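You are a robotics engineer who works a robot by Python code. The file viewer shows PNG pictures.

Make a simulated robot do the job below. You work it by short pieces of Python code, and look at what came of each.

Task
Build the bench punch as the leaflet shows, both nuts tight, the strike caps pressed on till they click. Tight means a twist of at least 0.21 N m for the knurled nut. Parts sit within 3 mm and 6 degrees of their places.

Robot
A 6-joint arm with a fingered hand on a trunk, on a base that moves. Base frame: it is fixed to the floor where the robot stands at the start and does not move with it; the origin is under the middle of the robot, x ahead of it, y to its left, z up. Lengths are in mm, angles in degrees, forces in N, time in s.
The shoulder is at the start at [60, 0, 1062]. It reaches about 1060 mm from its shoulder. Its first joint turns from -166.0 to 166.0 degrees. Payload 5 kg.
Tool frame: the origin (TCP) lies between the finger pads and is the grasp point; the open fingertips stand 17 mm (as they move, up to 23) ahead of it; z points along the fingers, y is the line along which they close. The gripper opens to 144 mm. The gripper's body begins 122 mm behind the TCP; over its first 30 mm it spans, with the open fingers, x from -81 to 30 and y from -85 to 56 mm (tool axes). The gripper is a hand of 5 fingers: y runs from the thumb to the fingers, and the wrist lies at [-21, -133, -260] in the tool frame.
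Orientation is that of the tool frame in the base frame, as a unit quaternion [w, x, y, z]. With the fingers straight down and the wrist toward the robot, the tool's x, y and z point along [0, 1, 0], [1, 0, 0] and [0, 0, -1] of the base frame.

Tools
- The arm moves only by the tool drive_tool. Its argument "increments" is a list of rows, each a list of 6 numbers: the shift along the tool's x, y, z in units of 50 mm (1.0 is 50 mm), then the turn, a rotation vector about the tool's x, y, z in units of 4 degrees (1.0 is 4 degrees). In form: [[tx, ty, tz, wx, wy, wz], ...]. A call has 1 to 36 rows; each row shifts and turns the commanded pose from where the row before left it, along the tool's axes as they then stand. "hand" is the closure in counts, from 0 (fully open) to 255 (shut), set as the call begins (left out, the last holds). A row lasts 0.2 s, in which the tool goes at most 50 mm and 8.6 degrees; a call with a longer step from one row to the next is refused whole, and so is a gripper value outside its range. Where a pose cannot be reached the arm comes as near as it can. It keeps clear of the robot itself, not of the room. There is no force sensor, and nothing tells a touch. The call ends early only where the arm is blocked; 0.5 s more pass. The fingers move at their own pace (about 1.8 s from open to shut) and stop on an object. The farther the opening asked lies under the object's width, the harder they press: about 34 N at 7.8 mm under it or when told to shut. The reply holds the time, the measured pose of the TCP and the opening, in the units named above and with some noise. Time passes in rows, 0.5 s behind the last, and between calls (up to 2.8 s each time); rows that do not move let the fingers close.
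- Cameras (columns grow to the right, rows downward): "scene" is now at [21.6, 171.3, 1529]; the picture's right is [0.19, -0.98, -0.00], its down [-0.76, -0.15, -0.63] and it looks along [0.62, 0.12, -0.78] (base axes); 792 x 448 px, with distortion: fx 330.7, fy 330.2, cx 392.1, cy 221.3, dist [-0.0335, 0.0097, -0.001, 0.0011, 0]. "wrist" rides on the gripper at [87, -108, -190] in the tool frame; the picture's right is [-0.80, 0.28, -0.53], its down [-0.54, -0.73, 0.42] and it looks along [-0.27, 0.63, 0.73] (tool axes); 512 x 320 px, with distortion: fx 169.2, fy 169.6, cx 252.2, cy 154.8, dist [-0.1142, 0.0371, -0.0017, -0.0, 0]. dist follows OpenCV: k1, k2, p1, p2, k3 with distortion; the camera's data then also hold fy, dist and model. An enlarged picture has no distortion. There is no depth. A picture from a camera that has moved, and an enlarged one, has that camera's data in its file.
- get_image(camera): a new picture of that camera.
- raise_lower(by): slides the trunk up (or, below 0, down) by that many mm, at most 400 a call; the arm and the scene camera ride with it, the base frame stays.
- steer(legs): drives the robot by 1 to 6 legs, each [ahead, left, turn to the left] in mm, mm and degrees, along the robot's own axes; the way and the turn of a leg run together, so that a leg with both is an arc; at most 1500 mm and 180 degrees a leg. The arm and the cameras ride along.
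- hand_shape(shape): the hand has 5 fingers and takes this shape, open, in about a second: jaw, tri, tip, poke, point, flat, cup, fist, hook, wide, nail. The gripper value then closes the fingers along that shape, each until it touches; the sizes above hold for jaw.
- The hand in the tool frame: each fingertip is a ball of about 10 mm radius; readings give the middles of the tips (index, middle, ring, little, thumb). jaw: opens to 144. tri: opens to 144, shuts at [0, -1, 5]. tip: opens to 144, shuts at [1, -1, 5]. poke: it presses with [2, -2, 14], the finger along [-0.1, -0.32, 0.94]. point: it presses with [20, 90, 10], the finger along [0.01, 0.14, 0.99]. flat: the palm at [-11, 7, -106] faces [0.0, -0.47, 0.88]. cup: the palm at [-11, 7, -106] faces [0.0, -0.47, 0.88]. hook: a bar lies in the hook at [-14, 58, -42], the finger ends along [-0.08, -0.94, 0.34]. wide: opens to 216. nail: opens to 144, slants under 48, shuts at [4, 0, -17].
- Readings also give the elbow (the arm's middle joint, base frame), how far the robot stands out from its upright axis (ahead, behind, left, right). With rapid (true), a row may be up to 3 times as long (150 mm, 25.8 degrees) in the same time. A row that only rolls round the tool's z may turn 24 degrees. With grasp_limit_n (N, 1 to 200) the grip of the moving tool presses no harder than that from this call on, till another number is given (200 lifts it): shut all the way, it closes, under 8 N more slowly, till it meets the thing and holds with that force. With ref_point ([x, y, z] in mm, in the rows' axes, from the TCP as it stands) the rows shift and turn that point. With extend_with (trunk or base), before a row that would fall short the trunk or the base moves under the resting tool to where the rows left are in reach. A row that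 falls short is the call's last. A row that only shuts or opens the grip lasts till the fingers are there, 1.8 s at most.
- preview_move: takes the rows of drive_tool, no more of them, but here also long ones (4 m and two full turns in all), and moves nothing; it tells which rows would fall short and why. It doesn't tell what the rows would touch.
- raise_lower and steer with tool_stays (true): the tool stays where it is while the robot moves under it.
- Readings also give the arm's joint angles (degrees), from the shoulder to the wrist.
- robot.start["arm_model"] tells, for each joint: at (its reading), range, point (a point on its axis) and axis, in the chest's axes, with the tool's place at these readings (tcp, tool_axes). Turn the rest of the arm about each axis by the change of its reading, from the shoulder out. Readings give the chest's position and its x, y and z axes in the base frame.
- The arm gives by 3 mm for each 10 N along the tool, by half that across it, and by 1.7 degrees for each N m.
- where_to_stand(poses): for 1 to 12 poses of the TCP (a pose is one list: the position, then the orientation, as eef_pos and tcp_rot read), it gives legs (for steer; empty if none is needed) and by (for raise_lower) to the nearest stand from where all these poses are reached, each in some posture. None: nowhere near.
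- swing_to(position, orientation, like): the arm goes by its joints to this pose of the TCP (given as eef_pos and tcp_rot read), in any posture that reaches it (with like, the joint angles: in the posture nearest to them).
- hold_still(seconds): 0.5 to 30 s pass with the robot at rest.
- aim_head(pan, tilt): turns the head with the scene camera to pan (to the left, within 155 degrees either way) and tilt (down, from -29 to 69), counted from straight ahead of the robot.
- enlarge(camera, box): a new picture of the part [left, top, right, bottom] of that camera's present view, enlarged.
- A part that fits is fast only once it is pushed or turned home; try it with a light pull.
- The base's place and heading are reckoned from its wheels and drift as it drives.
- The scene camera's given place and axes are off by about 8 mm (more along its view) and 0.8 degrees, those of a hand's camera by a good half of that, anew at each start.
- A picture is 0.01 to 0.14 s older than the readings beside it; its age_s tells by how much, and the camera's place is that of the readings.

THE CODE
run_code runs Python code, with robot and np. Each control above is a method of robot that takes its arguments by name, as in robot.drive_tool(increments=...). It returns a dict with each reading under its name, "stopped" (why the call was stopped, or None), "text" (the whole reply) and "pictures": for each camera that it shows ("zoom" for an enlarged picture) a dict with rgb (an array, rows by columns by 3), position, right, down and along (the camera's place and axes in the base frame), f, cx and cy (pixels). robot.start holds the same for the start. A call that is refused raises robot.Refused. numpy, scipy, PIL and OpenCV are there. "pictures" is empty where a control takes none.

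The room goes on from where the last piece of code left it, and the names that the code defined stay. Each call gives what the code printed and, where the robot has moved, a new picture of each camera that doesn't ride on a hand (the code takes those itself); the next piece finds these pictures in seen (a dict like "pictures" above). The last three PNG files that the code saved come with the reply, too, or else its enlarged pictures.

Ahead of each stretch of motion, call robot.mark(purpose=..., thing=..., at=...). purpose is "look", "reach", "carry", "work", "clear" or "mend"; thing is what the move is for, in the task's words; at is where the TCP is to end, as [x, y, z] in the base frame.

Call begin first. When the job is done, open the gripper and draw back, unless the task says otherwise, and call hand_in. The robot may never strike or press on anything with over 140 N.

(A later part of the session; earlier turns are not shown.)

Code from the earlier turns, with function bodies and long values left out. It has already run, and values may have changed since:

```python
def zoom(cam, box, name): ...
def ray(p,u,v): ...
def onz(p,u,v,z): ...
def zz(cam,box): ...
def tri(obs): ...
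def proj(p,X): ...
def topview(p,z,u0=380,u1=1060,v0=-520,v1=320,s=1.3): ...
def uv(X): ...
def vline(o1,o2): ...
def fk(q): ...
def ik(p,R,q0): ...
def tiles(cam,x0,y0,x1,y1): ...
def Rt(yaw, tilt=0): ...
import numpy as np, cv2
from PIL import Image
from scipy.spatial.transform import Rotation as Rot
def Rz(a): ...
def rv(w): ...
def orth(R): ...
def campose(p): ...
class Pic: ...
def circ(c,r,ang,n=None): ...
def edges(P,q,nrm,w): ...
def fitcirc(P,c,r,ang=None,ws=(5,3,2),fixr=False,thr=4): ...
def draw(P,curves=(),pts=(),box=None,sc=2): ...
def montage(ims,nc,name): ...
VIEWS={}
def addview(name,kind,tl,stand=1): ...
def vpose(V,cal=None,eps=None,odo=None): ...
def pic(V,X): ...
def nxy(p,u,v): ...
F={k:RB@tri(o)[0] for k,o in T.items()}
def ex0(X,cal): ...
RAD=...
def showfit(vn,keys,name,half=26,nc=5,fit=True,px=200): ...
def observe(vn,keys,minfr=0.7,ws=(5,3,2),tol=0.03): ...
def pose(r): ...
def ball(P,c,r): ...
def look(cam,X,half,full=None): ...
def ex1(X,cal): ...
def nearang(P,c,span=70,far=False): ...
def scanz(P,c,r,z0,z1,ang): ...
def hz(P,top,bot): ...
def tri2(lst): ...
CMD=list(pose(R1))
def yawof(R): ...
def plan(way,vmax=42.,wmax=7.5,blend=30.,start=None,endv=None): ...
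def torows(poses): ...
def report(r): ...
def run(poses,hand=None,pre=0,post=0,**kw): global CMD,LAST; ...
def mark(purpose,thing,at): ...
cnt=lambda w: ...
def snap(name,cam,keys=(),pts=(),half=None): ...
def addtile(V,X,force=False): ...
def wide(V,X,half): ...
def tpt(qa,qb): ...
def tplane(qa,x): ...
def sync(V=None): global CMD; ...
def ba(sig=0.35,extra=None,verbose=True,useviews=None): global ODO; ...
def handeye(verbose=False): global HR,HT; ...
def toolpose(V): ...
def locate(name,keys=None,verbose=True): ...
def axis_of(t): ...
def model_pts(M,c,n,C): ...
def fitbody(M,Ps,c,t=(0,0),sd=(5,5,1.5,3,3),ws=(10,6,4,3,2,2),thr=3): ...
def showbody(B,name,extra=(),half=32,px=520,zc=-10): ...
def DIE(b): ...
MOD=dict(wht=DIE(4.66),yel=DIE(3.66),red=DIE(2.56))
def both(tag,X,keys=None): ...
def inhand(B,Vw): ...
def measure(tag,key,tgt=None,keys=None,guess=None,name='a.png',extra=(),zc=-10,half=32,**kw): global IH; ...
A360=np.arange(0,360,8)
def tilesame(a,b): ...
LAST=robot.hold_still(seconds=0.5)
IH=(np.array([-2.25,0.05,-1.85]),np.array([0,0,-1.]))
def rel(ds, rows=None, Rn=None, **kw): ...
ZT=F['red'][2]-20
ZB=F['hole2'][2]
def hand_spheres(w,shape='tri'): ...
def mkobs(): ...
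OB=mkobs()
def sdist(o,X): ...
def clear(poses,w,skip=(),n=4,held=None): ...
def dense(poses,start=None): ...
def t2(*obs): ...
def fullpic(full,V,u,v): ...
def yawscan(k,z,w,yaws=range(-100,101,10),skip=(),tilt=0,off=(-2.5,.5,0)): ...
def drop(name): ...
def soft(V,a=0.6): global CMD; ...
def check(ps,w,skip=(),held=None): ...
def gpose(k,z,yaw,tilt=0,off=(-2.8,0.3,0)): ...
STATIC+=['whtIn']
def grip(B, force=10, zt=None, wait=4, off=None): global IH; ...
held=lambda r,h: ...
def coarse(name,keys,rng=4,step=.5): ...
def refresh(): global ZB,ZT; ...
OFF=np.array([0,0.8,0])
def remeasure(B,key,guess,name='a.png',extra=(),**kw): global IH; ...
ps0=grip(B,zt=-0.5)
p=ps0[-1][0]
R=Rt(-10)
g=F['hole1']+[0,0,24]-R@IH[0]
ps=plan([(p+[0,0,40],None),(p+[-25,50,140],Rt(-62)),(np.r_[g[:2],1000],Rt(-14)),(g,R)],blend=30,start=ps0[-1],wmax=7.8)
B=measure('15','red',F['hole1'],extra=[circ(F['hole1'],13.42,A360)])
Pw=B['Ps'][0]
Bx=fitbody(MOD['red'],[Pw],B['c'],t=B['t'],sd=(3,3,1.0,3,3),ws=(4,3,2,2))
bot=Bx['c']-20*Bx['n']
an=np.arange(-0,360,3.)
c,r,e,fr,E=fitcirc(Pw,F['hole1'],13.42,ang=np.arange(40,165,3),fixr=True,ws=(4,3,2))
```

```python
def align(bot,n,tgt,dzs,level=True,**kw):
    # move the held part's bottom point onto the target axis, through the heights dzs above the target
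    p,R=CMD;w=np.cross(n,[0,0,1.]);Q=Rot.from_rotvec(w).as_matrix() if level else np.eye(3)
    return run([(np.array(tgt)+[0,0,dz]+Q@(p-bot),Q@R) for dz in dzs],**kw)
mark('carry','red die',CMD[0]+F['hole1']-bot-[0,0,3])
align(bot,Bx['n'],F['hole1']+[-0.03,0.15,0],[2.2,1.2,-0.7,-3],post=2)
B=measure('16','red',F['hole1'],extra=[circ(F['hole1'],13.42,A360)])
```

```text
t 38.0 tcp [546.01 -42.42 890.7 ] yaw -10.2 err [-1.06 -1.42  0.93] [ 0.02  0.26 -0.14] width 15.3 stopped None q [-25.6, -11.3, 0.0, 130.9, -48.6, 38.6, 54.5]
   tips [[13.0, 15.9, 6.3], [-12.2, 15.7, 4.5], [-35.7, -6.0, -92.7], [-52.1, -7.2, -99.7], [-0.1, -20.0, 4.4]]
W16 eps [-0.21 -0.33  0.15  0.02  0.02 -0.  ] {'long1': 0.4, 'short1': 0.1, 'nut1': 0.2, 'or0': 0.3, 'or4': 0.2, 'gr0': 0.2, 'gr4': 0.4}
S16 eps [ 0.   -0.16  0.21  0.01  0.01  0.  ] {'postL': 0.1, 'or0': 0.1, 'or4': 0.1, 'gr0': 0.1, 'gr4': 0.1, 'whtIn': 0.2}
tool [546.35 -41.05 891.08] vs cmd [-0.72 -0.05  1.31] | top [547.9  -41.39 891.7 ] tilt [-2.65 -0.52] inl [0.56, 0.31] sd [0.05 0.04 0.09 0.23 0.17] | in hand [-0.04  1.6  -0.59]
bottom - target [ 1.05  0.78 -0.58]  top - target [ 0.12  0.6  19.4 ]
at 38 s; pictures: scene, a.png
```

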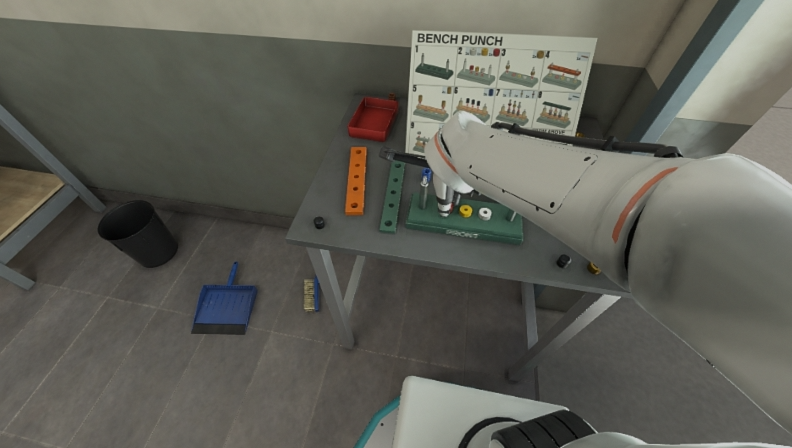

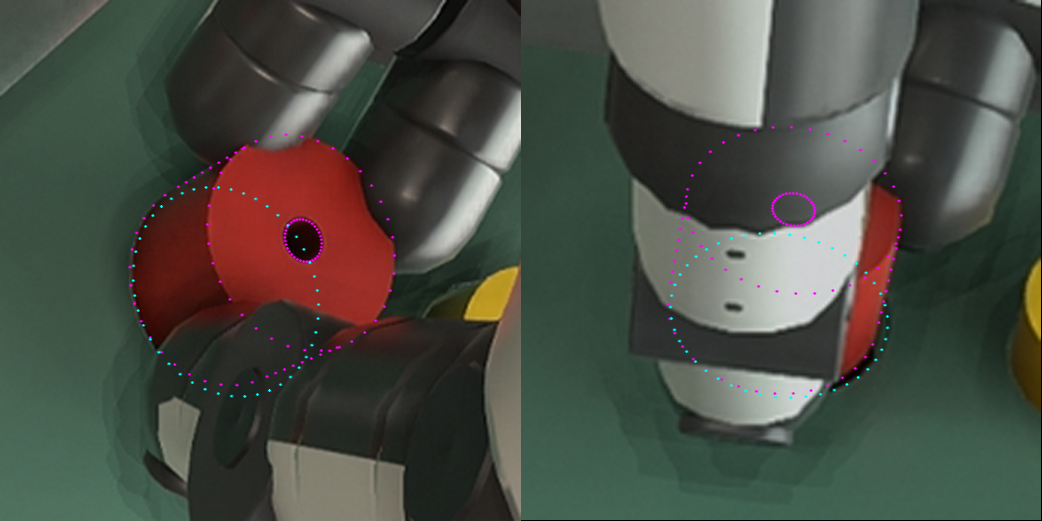

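```python
mark('carry','red die',CMD[0]+[-0.7,-0.75,-0.5])
rel([[-0.7,-0.75,0.5],[-0.7,-0.75,-0.5]],post=2)
B=measure('17','red',F['hole1'],extra=[circ(F['hole1'],13.42,A360)])
```

```text
t 38.9 tcp [546.05 -42.55 891.  ] yaw -10.2 err [-0.32 -0.81  1.73] [ 0.02  0.26 -0.14] width 14.7 stopped None q [-25.5, -11.4, 0.0, 131.1, -48.5, 38.5, 54.4]
   tips [[12.0, 17.2, 4.7], [-12.2, 15.7, 4.5], [-35.7, -6.0, -92.7], [-52.1, -7.2, -99.7], [-0.1, -20.0, 4.4]]
W17 eps [-0.4  -0.65  0.04  0.11 -0.02 -0.04] {'long1': 0.3, 'short1': 0.1, 'nut1': 0.1, 'or0': 0.0, 'or4': 0.2, 'gr0': 0.2, 'gr4': 0.3}
S17 eps [-0.03 -0.03  0.02  0.01  0.   -0.01] {'postL': 0.1, 'or0': 0.1, 'or4': 0.1, 'gr0': 0.1, 'gr4': 0.1, 'whtIn': 0.2}
tool [546.1  -41.67 891.1 ] vs cmd [-0.27  0.07  1.82] | top [547.69 -42.48 891.45] tilt [-3.12 -3.17] inl [0.64, 0.34] sd [0.05 0.04 0.08 0.22 0.15] | in hand [-0.5   1.72 -0.33]
bottom - target [ 1.    0.61 -0.79]  top - target [-0.09 -0.49 19.15]
at 39 s; pictures: scene, a.png
```

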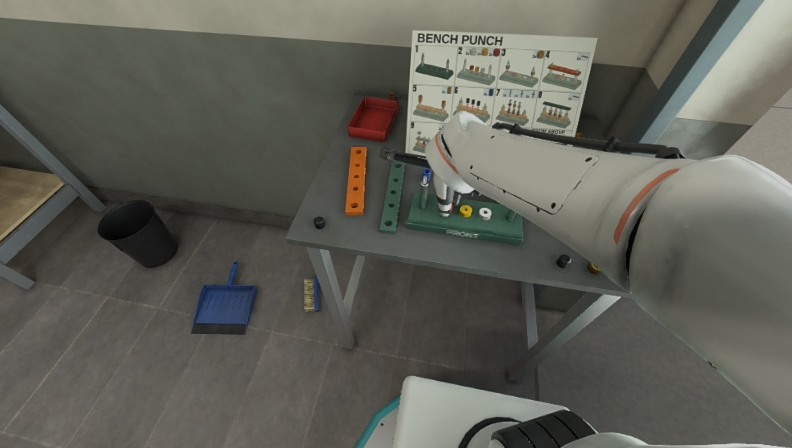

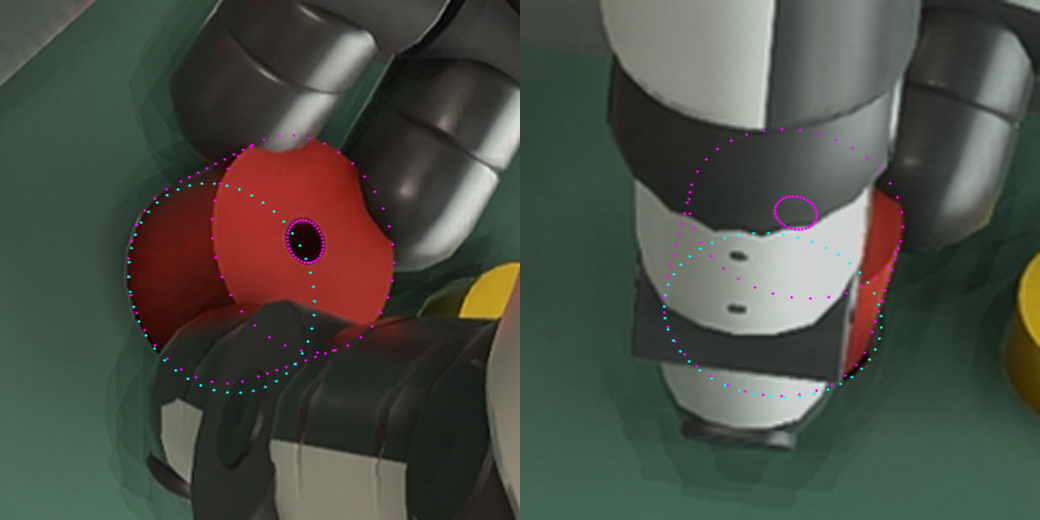

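```python
p,R=CMD;act=toolpose(B['Vw'])[0]
bot=B['bot']+(p-act)*[0,0,1]
Q=Rot.from_rotvec(0.6*np.cross(B['n'],[0,0,1.])).as_matrix()
t1=F['hole1']+[0,0.05,1.8]
mark('mend','red die',t1+Q@(p-bot))
run([(p+[0,0,3.5],R),(t1+Q@(p-bot),Q@R)],post=2)
B=measure('18','red',F['hole1'],extra=[circ(F['hole1'],13.42,A360)])
```

```text
t 39.8 tcp [544.78 -41.75 892.9 ] yaw -10.1 err [-1.23 -0.09 -0.86] [-0.06  0.11 -0.15] width 14.5 stopped None q [-26.4, -10.2, 0.0, 128.9, -48.3, 42.6, 51.1]
   tips [[11.9, 16.8, 6.0], [-12.5, 17.0, 6.0], [-35.7, -6.0, -92.7], [-52.1, -7.2, -99.7], [-1.3, -19.5, 4.1]]
W18 eps [ 0.46  1.55 -0.27 -0.01 -0.01 -0.06] {'long1': 0.1, 'short1': 0.1, 'nut1': 0.1, 'postL': 0.6, 'or0': 0.2, 'or4': 0.2, 'gr0': 0.0, 'gr4': 0.3}
S18 eps [ 0.06  0.02  0.05  0.01  0.01 -0.  ] {'postL': 0.1, 'or0': 0.1, 'or4': 0.1, 'gr0': 0.1, 'gr4': 0.1, 'whtIn': 0.2}
tool [544.63 -41.67 893.22] vs cmd [-1.38 -0.02 -0.54] | top [546.4  -42.48 893.23] tilt [ 0.68 -0.08] inl [0.65, 0.31] sd [0.05 0.04 0.08 0.21 0.14] | in hand [-0.49  1.88 -0.02]
bottom - target [-1.62 -0.47  0.94]  top - target [-1.38 -0.5  20.93]
at 40 s; pictures: scene, a.png
```

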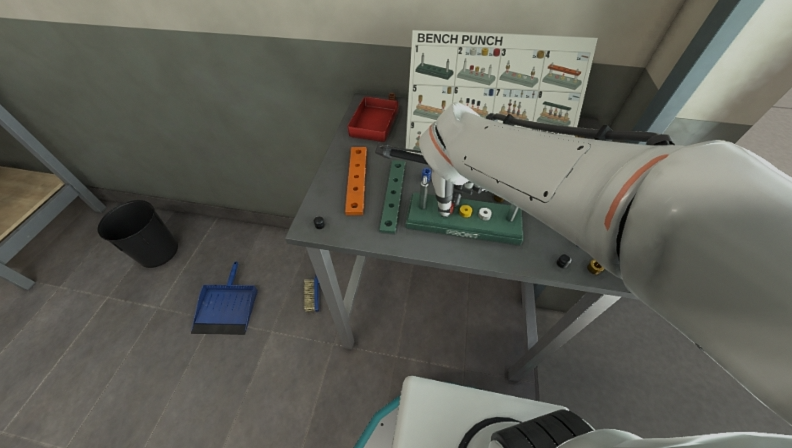

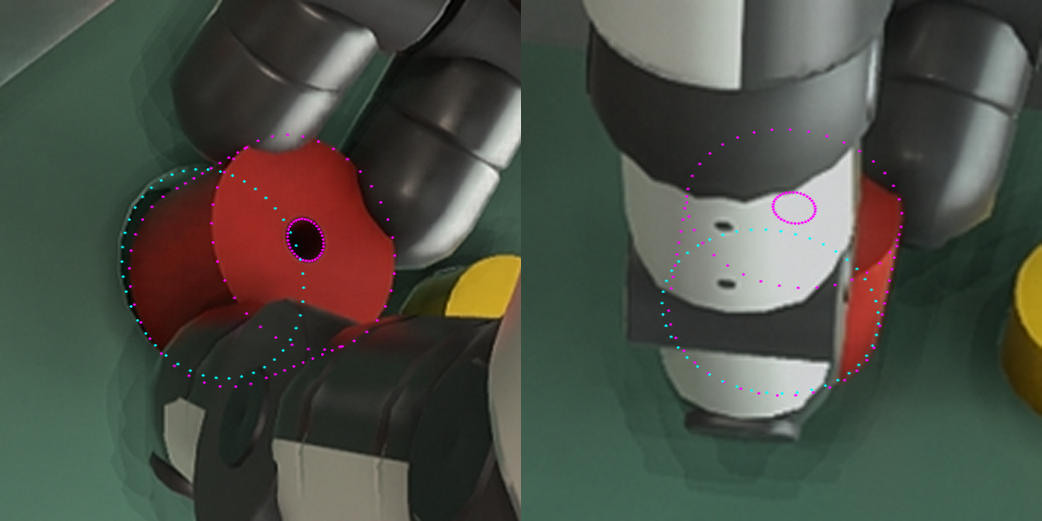

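```python
mark('carry','red die',CMD[0]+[1.5,0.55,-4])
rel([[1.5,0.55,-0.3]],post=2)
B=measure('19','red',F['hole1'],extra=[circ(F['hole1'],13.42,A360)])
```

```text
t 40.5 tcp [547.38 -41.57 892.6 ] yaw -10.1 err [-0.12 -0.47 -0.86] [-0.06  0.11 -0.15] width 14.5 stopped None q [-26.3, -9.8, 0.0, 128.6, -48.3, 42.5, 51.2]
   tips [[11.9, 16.8, 6.0], [-12.5, 17.0, 6.0], [-35.7, -6.0, -92.7], [-52.1, -7.2, -99.7], [-1.3, -19.5, 4.1]]
W19 eps [-0.63 -0.58  0.43  0.02  0.   -0.1 ] {'long1': 0.1, 'short1': 0.1, 'nut1': 0.2, 'postL': 0.2, 'or0': 0.1, 'or4': 0.2, 'gr0': 0.2, 'gr4': 0.3}
S19 eps [-0.09 -0.2   0.04  0.01 -0.    0.  ] {'short1': 0.0, 'postL': 0.0, 'or0': 0.0, 'or4': 0.0, 'gr0': 0.0, 'gr4': 0.0, 'whtIn': 0.1}
tool [546.39 -41.52 893.41] vs cmd [-1.12 -0.41 -0.05] | top [548.19 -42.28 893.54] tilt [ 0.6  -0.05] inl [0.63, 0.29] sd [0.05 0.04 0.08 0.21 0.14] | in hand [-0.43  1.91 -0.14]
bottom - target [ 0.21 -0.28  1.24]  top - target [ 0.42 -0.29 21.24]
at 41 s; pictures: scene, a.png
```

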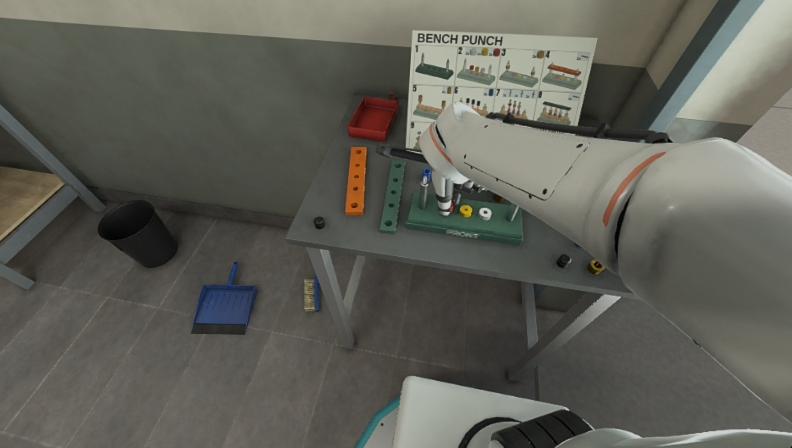

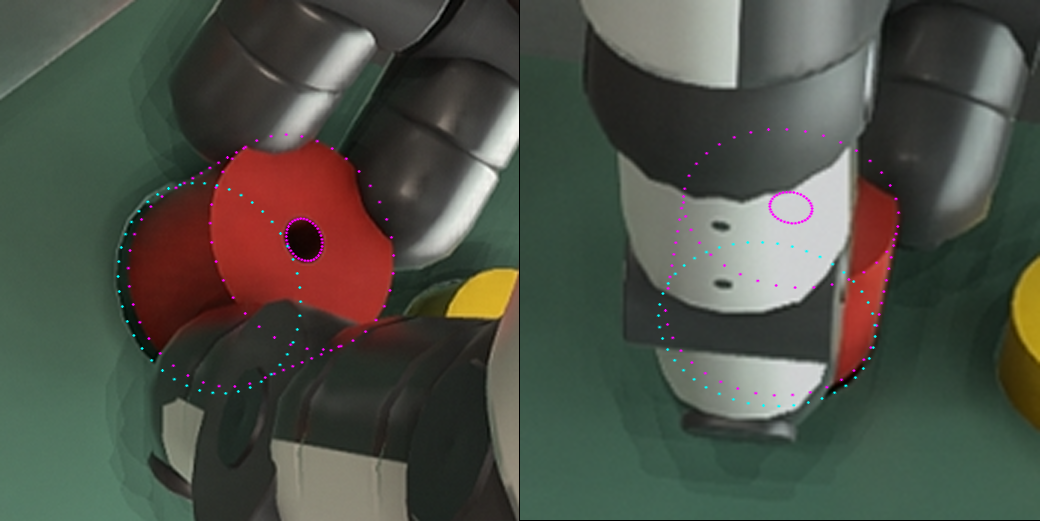

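```python
rel([[-0.25,0.15,-1.2],[-0.25,0.15,-2.7],[-0.25,0.15,-4.5]],post=2)
B=measure('20','red',F['hole1'],extra=[circ(F['hole1'],13.42,A360)])
```

```text
t 41.6 tcp [546.72 -41.33 888.  ] yaw -10.1 err [-0.54 -0.37 -0.96] [-0.06  0.11 -0.15] width 14.3 stopped None q [-26.3, -9.6, 0.0, 129.1, -48.7, 41.8, 52.1]
   tips [[11.9, 16.8, 6.0], [-12.2, 15.8, 5.6], [-35.7, -6.0, -92.7], [-52.1, -7.2, -99.7], [0.1, -19.8, 2.9]]
W20 eps [-0.39  0.09  0.24  0.09 -0.03 -0.12] {'long1': 0.1, 'short1': 0.0, 'nut1': 0.3, 'or0': 0.2, 'or4': 0.1, 'gr0': 0.3, 'gr4': 0.3}
S20 eps [-0.05  0.01  0.11  0.    0.01 -0.  ] {'postL': 0.1, 'or0': 0.1, 'or4': 0.1, 'gr0': 0.1, 'gr4': 0.1, 'whtIn': 0.2}
tool [546.59 -40.86 888.54] vs cmd [-0.67  0.09 -0.42] | top [548.25 -41.27 888.45] tilt [0.3  0.02] inl [0.62, 0.29] sd [0.05 0.04 0.09 0.26 0.16] | in hand [-0.11  1.71  0.09]
bottom - target [ 0.37  0.71 -3.85]  top - target [ 0.47  0.72 16.15]
at 42 s; pictures: scene, a.png
```

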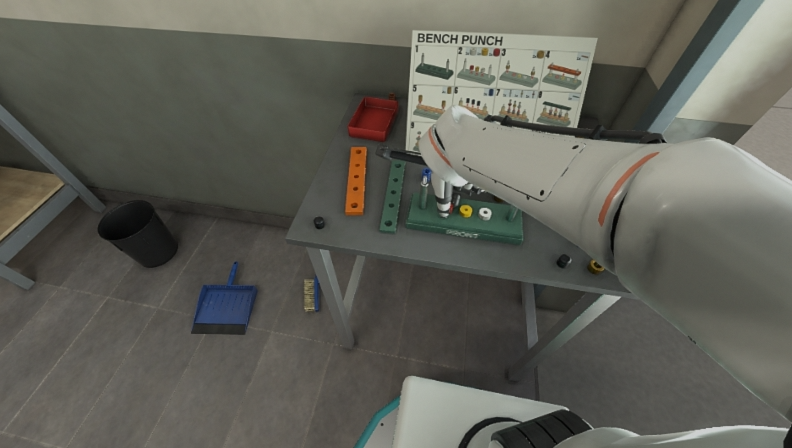

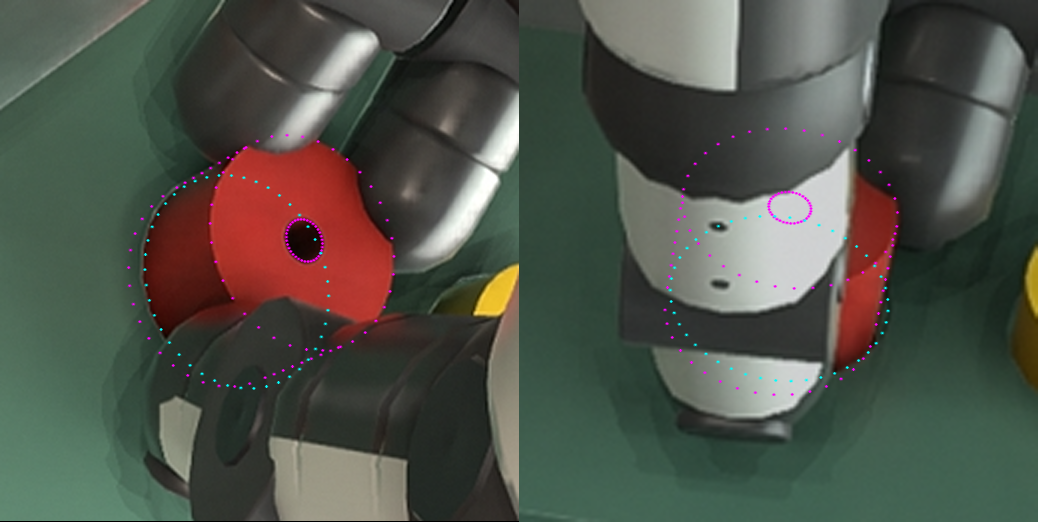

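```python
OB['redIn']=('cyl',F['hole1'][:2].copy(),13,ZT,ZB+10.5)
for n in ('W15','W16','W17','W18','W19','W20','S15','S16','S17','S18','S19','S20'): drop(n)
soft(B['Vw'],0.7)
STATIC.remove('short1')
yawscan('short1',ZT+17.5,38,yaws=range(-45,-10,5),off=OFF)
g,R=gpose('short1',ZT+17.6,-28,off=OFF);p=CMD[0]
ps=plan([(np.r_[p[:2],992],Rt(-12)),(np.r_[g[:2]+[10,50],975],R),(g+[0,0,50],R),(g,R)],blend=28)
check(ps,38,skip=['short1','redIn','base'])
```

```text
short1 -45:long1 -4 | -40:long1 -1 | -35:long1 2 | -30:long1 5 | -25:long1 9 | -20:spr1 6 | -15:spr1 3
13 rows; clearance [('postRs', 4.9), ('long1', 6.7), ('yelIn', 11.7), ('spr1', 12.1)] | every row is in reach
at 42 s; pictures: scene
```

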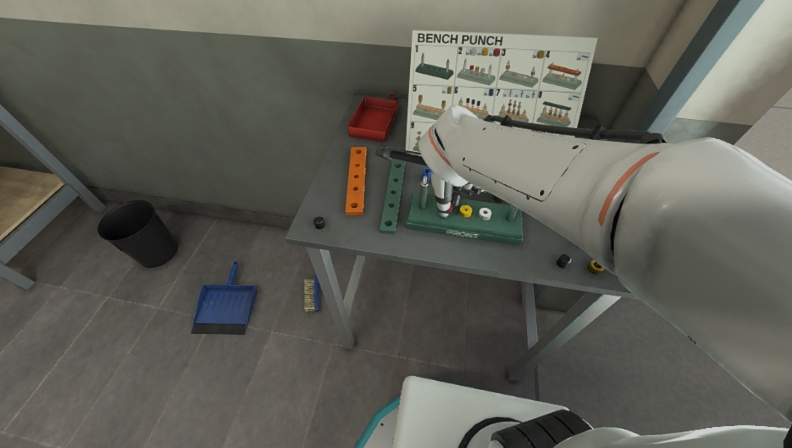

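```python
def SP(h): return dict(c=[(0,13.03,'all'),(0,8.3,'all'),(-h,13.0,'near')],l=[(-h+1,-1,13.0)],h=h)
MOD.update(short1=SP(16),short2=SP(16),long1=SP(38.7),long2=SP(38.7))
g,R=gpose('short1',ZT+17.8,-24,off=OFF);p=CMD[0]
ps=plan([(np.r_[p[:2],1000],Rt(-12)),(np.r_[g[:2]+[10,50],988],R),(g+[0,0,60],R),(g,R)],blend=28)
check(ps,38,skip=['short1','redIn','base'])
mark('clear','red die',CMD[0]);rel([[0,0,0.8]]*3,hand=cnt(38))
mark('reach','short spacer',g);run(ps,post=2)
STATIC+=['yelIn']
B=measure('21','short1',guess=F['short1'],zc=-8)
Vs=B['Vs'];addtile(Vs,F['hole1']);P=pic(Vs,F['hole1']);Bx=fitbody(MOD['red'],[P],F['hole1']+[0,0,10.3],sd=(.5,.5,2,1,1));print('red',Bx['c']-F['hole1'],Bx['inl'])
Image.fromarray(P.rgb).save('b.png')
```

```text
14 rows; clearance [('spr1', 9.2), ('long1', 9.6), ('yelIn', 11.7), ('postRs', 15.5)] | every row is in reach
t 43.5 tcp [547.26 -40.14 889.2 ] yaw -10.1 err [ 0.47  0.75 -0.27] [0.   0.08 0.01] width 35.4 stopped None q [-26.3, -9.6, 0.0, 128.9, -48.6, 42.0, 51.9]
   tips [[11.8, 28.5, 6.1], [-12.0, 28.2, 5.9], [-34.4, -10.3, -77.6], [-52.2, -10.6, -87.4], [0.2, -30.4, 4.9]]
t 47.0 tcp [ 473.48 -355.44  862.3 ] yaw -23.6 err [-0.59 -1.31  2.14] [0.14 0.29 0.41] width 35.4 stopped None q [26.7, -20.8, 0.0, 142.8, -1.7, 24.7, -12.6]
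   tips [[11.8, 28.5, 6.1], [-12.0, 28.2, 5.9], [-34.4, -10.3, -77.6], [-51.9, -11.8, -87.8], [0.2, -30.4, 4.9]]
W21 too few features ['whtIn']
S21 eps [-0.04  0.05  0.09 -0.    0.   -0.  ] {'long2': 0.1, 'nut1': 0.1, 'postR': 0.1, 'postL': 0.1, 'pY': 0.0, 'pW': 0.1, 'pR': 0.1, 'or0': 0.1, 'or4': 0.0, 'gr0': 0.1, 'gr4': 0.1, 'whtIn': 0.0, 'yelIn': 0.1}
tool [ 473.62 -354.92  862.48] vs cmd [-0.45 -0.78  2.32] | top [ 474.06 -354.27  859.54] tilt [ 0.49 -0.27] inl [0.81, 0.28] sd [0.05 0.08 0.12 0.18 0.17] | in hand [0.77 0.16 2.94]
red [-0.05  0.89 10.15] [0.79]
at 47 s; pictures: scene, a.png, b.png
```

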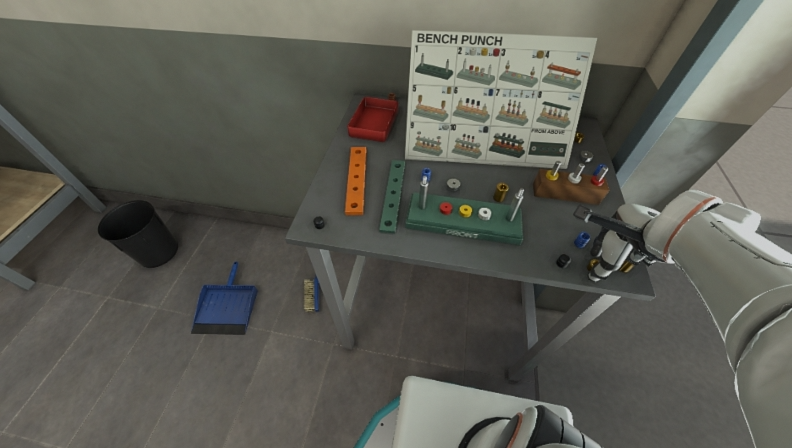

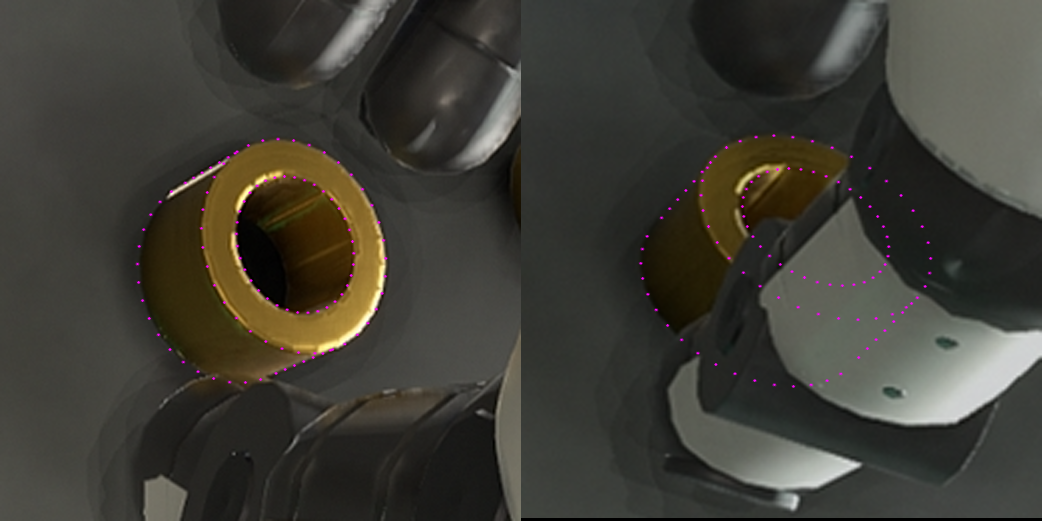

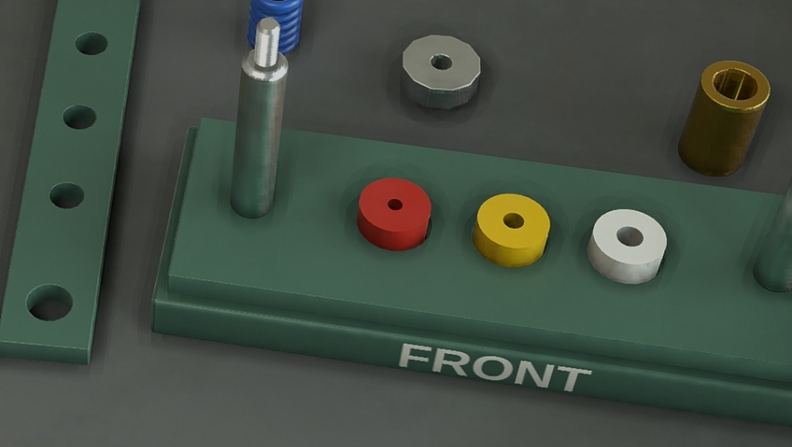

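```python
F['redIn']=Bx['c'].copy();RAD['redIn']=13.02;STATIC+=['redIn']
Vw=B['Vw'];print(coarse('W21',['whtIn','yelIn','redIn','long2','postR','short1','pY','pW']));locate('W21',STATIC+['short1'])
B=remeasure(B,'short1',F['short1'],sd=(1,1,.3,1,1));print(toolpose(Vw)[0]-CMD[0]);print(LAST['text'])
Image.fromarray(wide(Vw,F['short1']+[20,0,10],80).rgb).resize((1024,640),Image.BICUBIC).save('b.png')
Image.fromarray(wide(B['Vs'],F['short1']+[20,-20,20],70).rgb).save('c.png')
```

```text
(np.float64(-0.5), np.float64(0.0))
W21 eps [-0.78  0.79 -0.48  0.03  0.02 -0.01] {'whtIn': 0.0, 'short1': 0.0}
top [ 474.93 -354.68  858.26] tilt [0.21 0.12] [0.91, 0.4] in hand [0.34 0.64 3.8 ]
[ 0.15 -0.61  1.89]
time_s: 47.0
eef_pos: [586.0, -84.4, 862.3]
tcp_rot: [-0.002, 0.675, 0.738, -0.002]
width: 35.4
shape: tri
fingertips: [[11.8, 28.5, 6.1], [-12.0, 28.2, 5.9], [-34.4, -10.3, -77.6], [-51.9, -11.8, -87.8], [0.2, -30.4, 4.9]]
joint angles: [26.7, -20.8, 0.0, 142.8, -1.7, 24.7, -12.6]
elbow: [87.8, -129.0, 1307.2]
joints allow a turn about the tool's z of: [0.0, 0.0]
trunk travel left (down, up): [-371.0, 219.0]
robot x, y, heading: [125.3, -158.3, 28.8]
stands out: [515.0, 319.0, 319.0, 319.0]
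chest position: [124.0, -156.2, 962.7]
chest axes: [[0.8755, 0.4832, -0.0001], [-0.4832, 0.8755, -0.0002], [0.0, 0.0002, 1.0]]
head pan, tilt: [11.0, 51.0]
at 47 s; pictures: a.png, b.png, c.png
```

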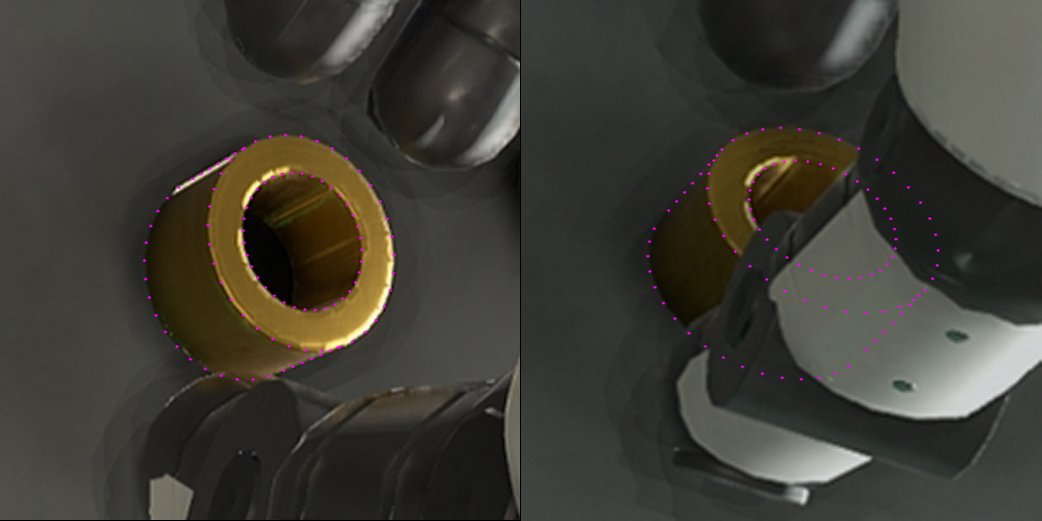

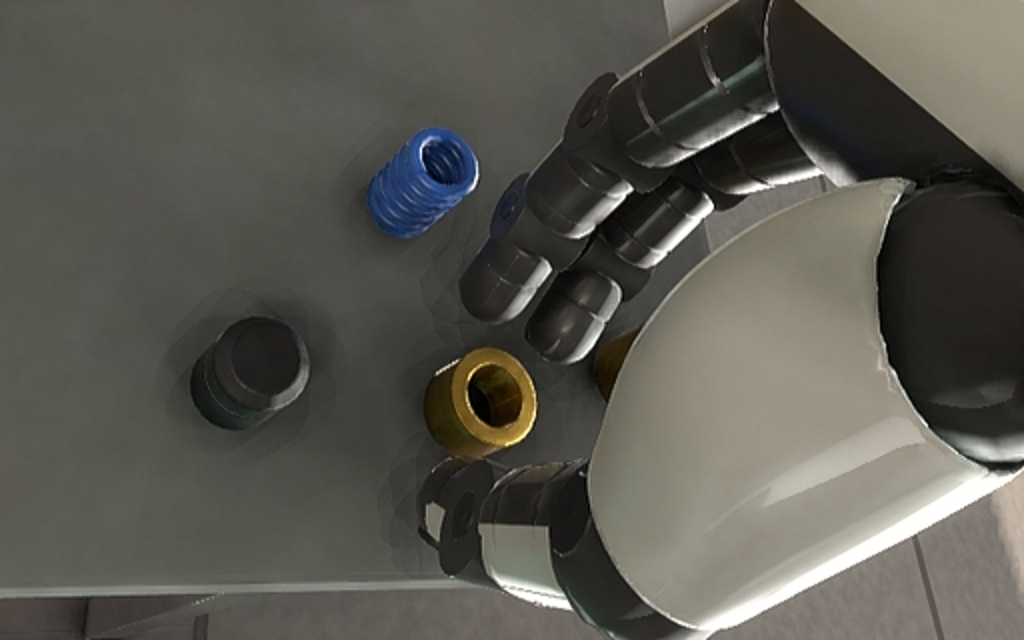

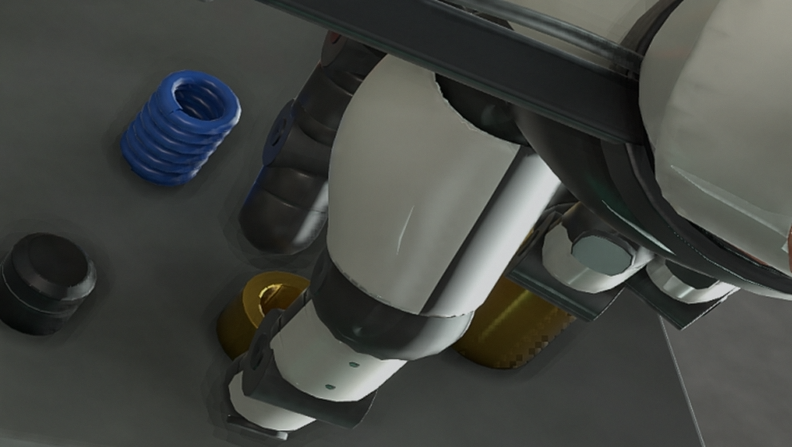

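```python
drop('W21')
ps0=grip(B,zt=1.2);p=ps0[-1][0];print(p-CMD[0])
for k in ('postL','postR'): print(k,F[k]-F['hole2'])
def posttgt(k,h): return np.r_[F[k][:2],ZB+h]
R=Rt(15);g=posttgt('postR',79+16)-R@IH[0]
ps=plan([(p+[0,0,55],None),(p+[15,50,145],Rt(-8)),(np.r_[g[:2],1005],R),(g,R)],blend=25,start=ps0[-1])
check(ps,16,skip=['short1','postRs'],held=held(10,16))
mark('reach','short spacer',p);run(ps0,hand=255,grasp_limit_n=10)
assert 10<LAST['width']<22
mark('carry','short spacer',g);run(ps,post=2)
del OB['short1']
def postcurves(k): return [np.vstack([circ(posttgt(k,72.3),8,A360),circ(F[k],4,A360[::2])])]
B=measure('22','short1',posttgt('postR',74),extra=postcurves('postR'))
```

```text
[-0.02  0.38 -2.59]
postL [-1.04 95.1  89.89]
postR [  1.19 -94.91  89.96]
9 rows; clearance [('postR', 0.0), ('long1', 9.8), ('spr1', 12.3), ('cap1', 37.6)] | every row is in reach
t 48.4 tcp [ 473.74 -354.33  858.8 ] yaw -23.6 err [-0.46  0.03 -0.66] [-0.01  0.05  0.1 ] width 16.0 stopped None q [26.6, -20.5, 0.0, 143.1, -1.5, 24.0, -12.5]
   tips [[13.3, 19.6, 6.3], [-13.1, 18.4, 6.4], [-35.2, -8.9, -84.0], [-50.5, -10.3, -92.8], [-0.2, -18.6, 4.3]]
t 50.7 tcp [ 547.81 -179.07  966.4 ] yaw 14.4 err [-0.89  0.02 -2.06] [-0.23  0.11 -0.58] width 16.1 stopped None q [6.3, -18.0, 0.0, 125.1, 7.2, 45.8, -43.8]
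   tips [[12.4, 18.2, 6.2], [-12.1, 19.6, 4.7], [-34.6, -7.0, -93.3], [-52.9, -8.3, -100.2], [-0.2, -18.6, 4.3]]
W22 eps [ 1.16  0.71 -0.13 -0.06  0.06  0.05] {'long1': 0.1, 'nut1': 0.1, 'postR': 0.2, 'postL': 0.3, 'or0': 0.1, 'or4': 0.1, 'gr0': 0.2, 'gr4': 0.3, 'whtIn': 0.5, 'yelIn': 0.0, 'redIn': 0.1}
S22 eps [ 0.2  -0.11  0.07  0.01  0.01  0.01] {'long1': 0.2, 'long2': 0.3, 'nut1': 0.1, 'postL': 0.1, 'pW': 0.2, 'pR': 0.2, 'or0': 0.0, 'or4': 0.1, 'gr0': 0.1, 'gr4': 0.0, 'whtIn': 0.0, 'yelIn': 0.1, 'redIn': 0.1}
tool [ 546.99 -179.2   966.68] vs cmd [-1.72 -0.11 -1.79] | top [ 550.26 -178.39  966.64] tilt [1.56 1.86] inl [0.64, 0.49] sd [0.09 0.04 0.12 0.18 0.17] | in hand [-0.05  3.37  0.02]
bottom - target [ 0.35 -0.03  4.39]  top - target [ 0.79  0.48 20.38]
at 51 s; pictures: scene, a.png
```

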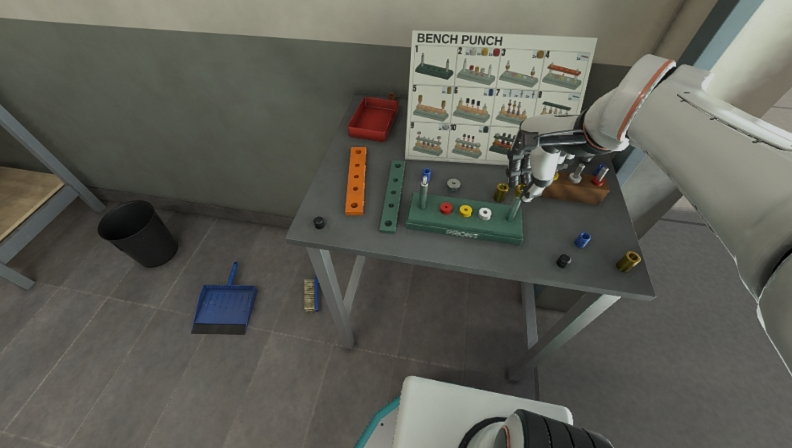

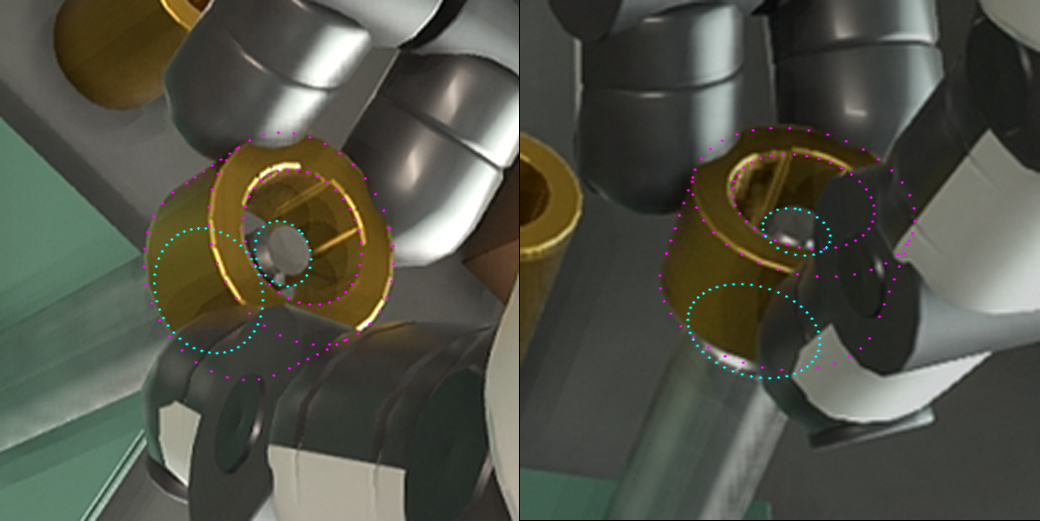

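```python
tg=posttgt('postR',74)
mark('carry','short spacer',CMD[0]+[0,0,-77])
align(B['bot'],B['n'],tg,[3,1,-2,-6],post=1)
B=measure('23','short1',tg,extra=postcurves('postR'))
```

```text
t 51.9 tcp [ 547.12 -180.74  955.9 ] yaw 15.0 err [-0.75 -1.12 -2.12] [-0.24  0.05 -0.01] width 16.4 stopped None q [8.2, -18.4, 0.0, 127.6, 14.2, 43.2, -49.5]
   tips [[12.4, 18.2, 6.2], [-13.9, 17.6, 4.6], [-34.6, -7.0, -93.3], [-52.9, -8.3, -100.2], [-0.2, -18.6, 4.3]]
W23 eps [ 0.59  0.26  0.23  0.03 -0.04 -0.04] {'nut1': 0.3, 'postR': 0.2, 'postL': 0.2, 'or0': 0.1, 'or4': 0.1, 'gr0': 0.1, 'gr4': 0.4, 'whtIn': 0.4, 'yelIn': 0.2, 'redIn': 0.3}
S23 eps [-0.05 -0.11  0.15  0.01  0.    0.01] {'long1': 0.1, 'long2': 0.2, 'nut1': 0.1, 'postL': 0.1, 'pR': 0.2, 'or0': 0.0, 'or4': 0.1, 'gr0': 0.1, 'gr4': 0.0, 'whtIn': 0.1, 'yelIn': 0.0, 'redIn': 0.1}
tool [ 546.87 -179.79  957.78] vs cmd [-0.99 -0.16 -0.24] | top [ 550.47 -179.21  957.55] tilt [-1.05 -0.19] inl [0.6, 0.44] sd [0.12 0.05 0.15 0.19 0.17] | in hand [-0.38  3.62  0.35]
bottom - target [ 1.29 -0.28 -4.72]  top - target [ 1.   -0.34 11.28]
at 52 s; pictures: scene, a.png
```

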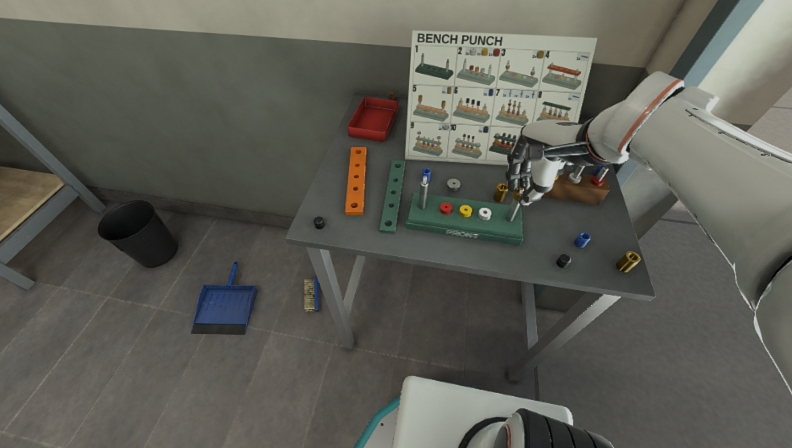

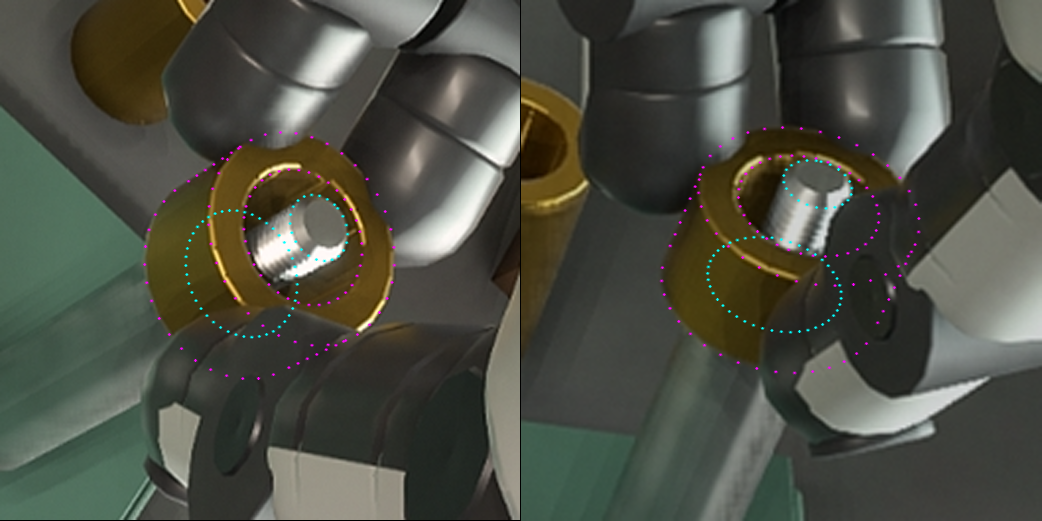

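```python
h=B['bot'][2]-ZB;p,R=CMD
ps=plan([(p+[-0.8,0.2,-6],None),(p+[-0.8,0.2,-(h-1.0)],None)],vmax=16,blend=2)
check(ps,16,skip=['base'])
run(ps,post=1)
B=measure('24','short1',posttgt('postR',0),extra=postcurves('postR'))
```

```text
6 rows; clearance [('postR', 0.1), ('postRs', 4.1), ('whtIn', 16.2), ('long2', 38.4)] | every row is in reach
t 53.4 tcp [ 547.07 -179.58  888.  ] yaw 15.0 err [ 0.01 -0.15 -1.74] [-0.24  0.05 -0.01] width 15.9 stopped None q [8.2, -14.3, 0.0, 134.3, 25.6, 32.2, -56.5]
   tips [[12.1, 18.1, 5.7], [-11.9, 18.3, 6.3], [-35.9, -6.9, -93.7], [-53.9, -6.6, -99.9], [0.3, -20.1, 3.2]]
W24 eps [-0.18  0.82 -0.31  0.02 -0.02 -0.01] {'nut1': 0.3, 'or0': 0.1, 'or4': 0.2, 'gr0': 0.1, 'gr4': 0.3, 'whtIn': 0.1, 'yelIn': 0.4, 'redIn': 0.3}
S24 eps [-0.   -0.09 -0.    0.01  0.    0.01] {'long1': 0.1, 'nut1': 0.1, 'postL': 0.2, 'or0': 0.0, 'or4': 0.1, 'gr0': 0.0, 'gr4': 0.1, 'whtIn': 0.2, 'yelIn': 0.2, 'redIn': 0.2}
tool [ 547.08 -179.97  888.36] vs cmd [ 0.01 -0.54 -1.38] | top [ 550.63 -179.62  887.97] tilt [-1.53 -0.06] inl [0.49, 0.47] sd [0.17 0.06 0.23 0.24 0.18] | in hand [-0.59  3.51  0.5 ]
bottom - target [ 1.59 -0.72 -0.29]  top - target [ 1.16 -0.74 15.71]
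at 53 s; pictures: scene, a.png
```

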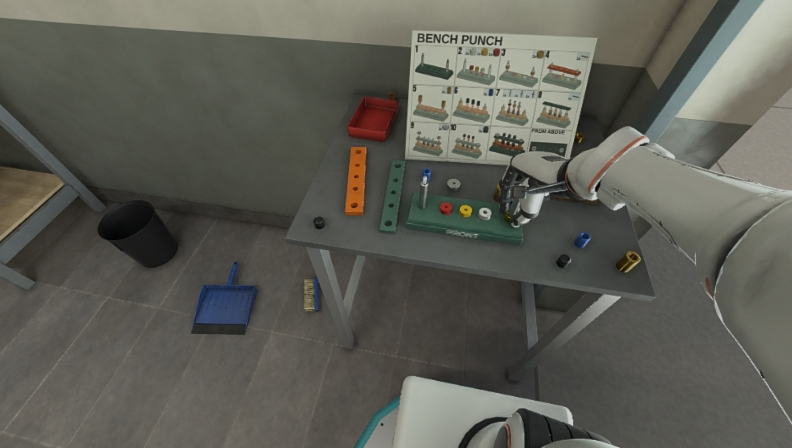

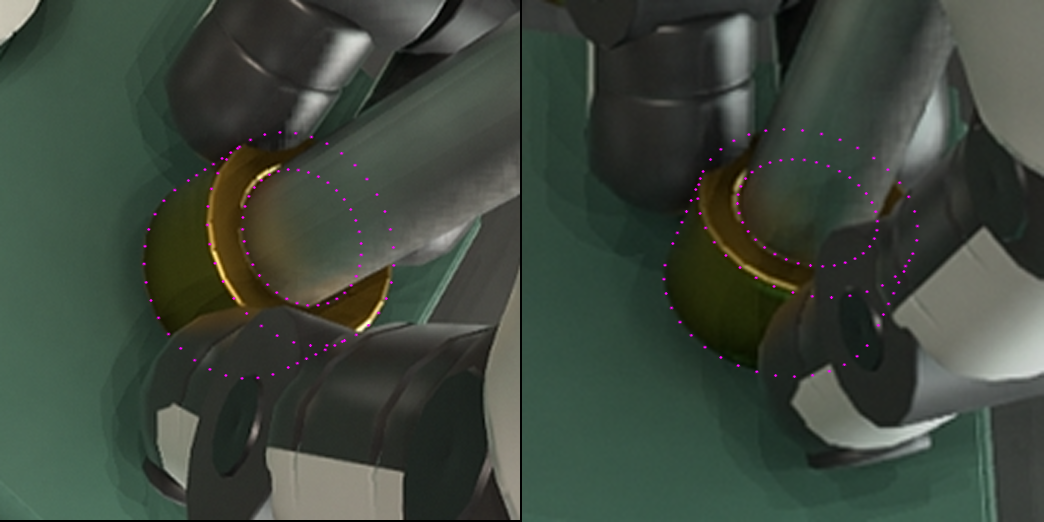

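```python
for n in ('W22','W23','W24','S22','S23','S24'): drop(n)
B24=B;Vs=B['Vs']
Q1=Pic(zz('scene',[590,20,770,150]),*vpose(Vs));Image.fromarray(Q1.rgb).save('a.png')
P=pic(VIEWS['W1'],np.array([1000,-440,ZT]));Q2=P;Image.fromarray(P.rgb).resize((1024,640),Image.BICUBIC).save('b.png')
P=pic(VIEWS['W14'],np.array([830,-470,ZT]));Q3=P;Image.fromarray(P.rgb).resize((1024,640),Image.BICUBIC).save('c.png')
```

```text
at 53 s; pictures: a.png, b.png, c.png
```

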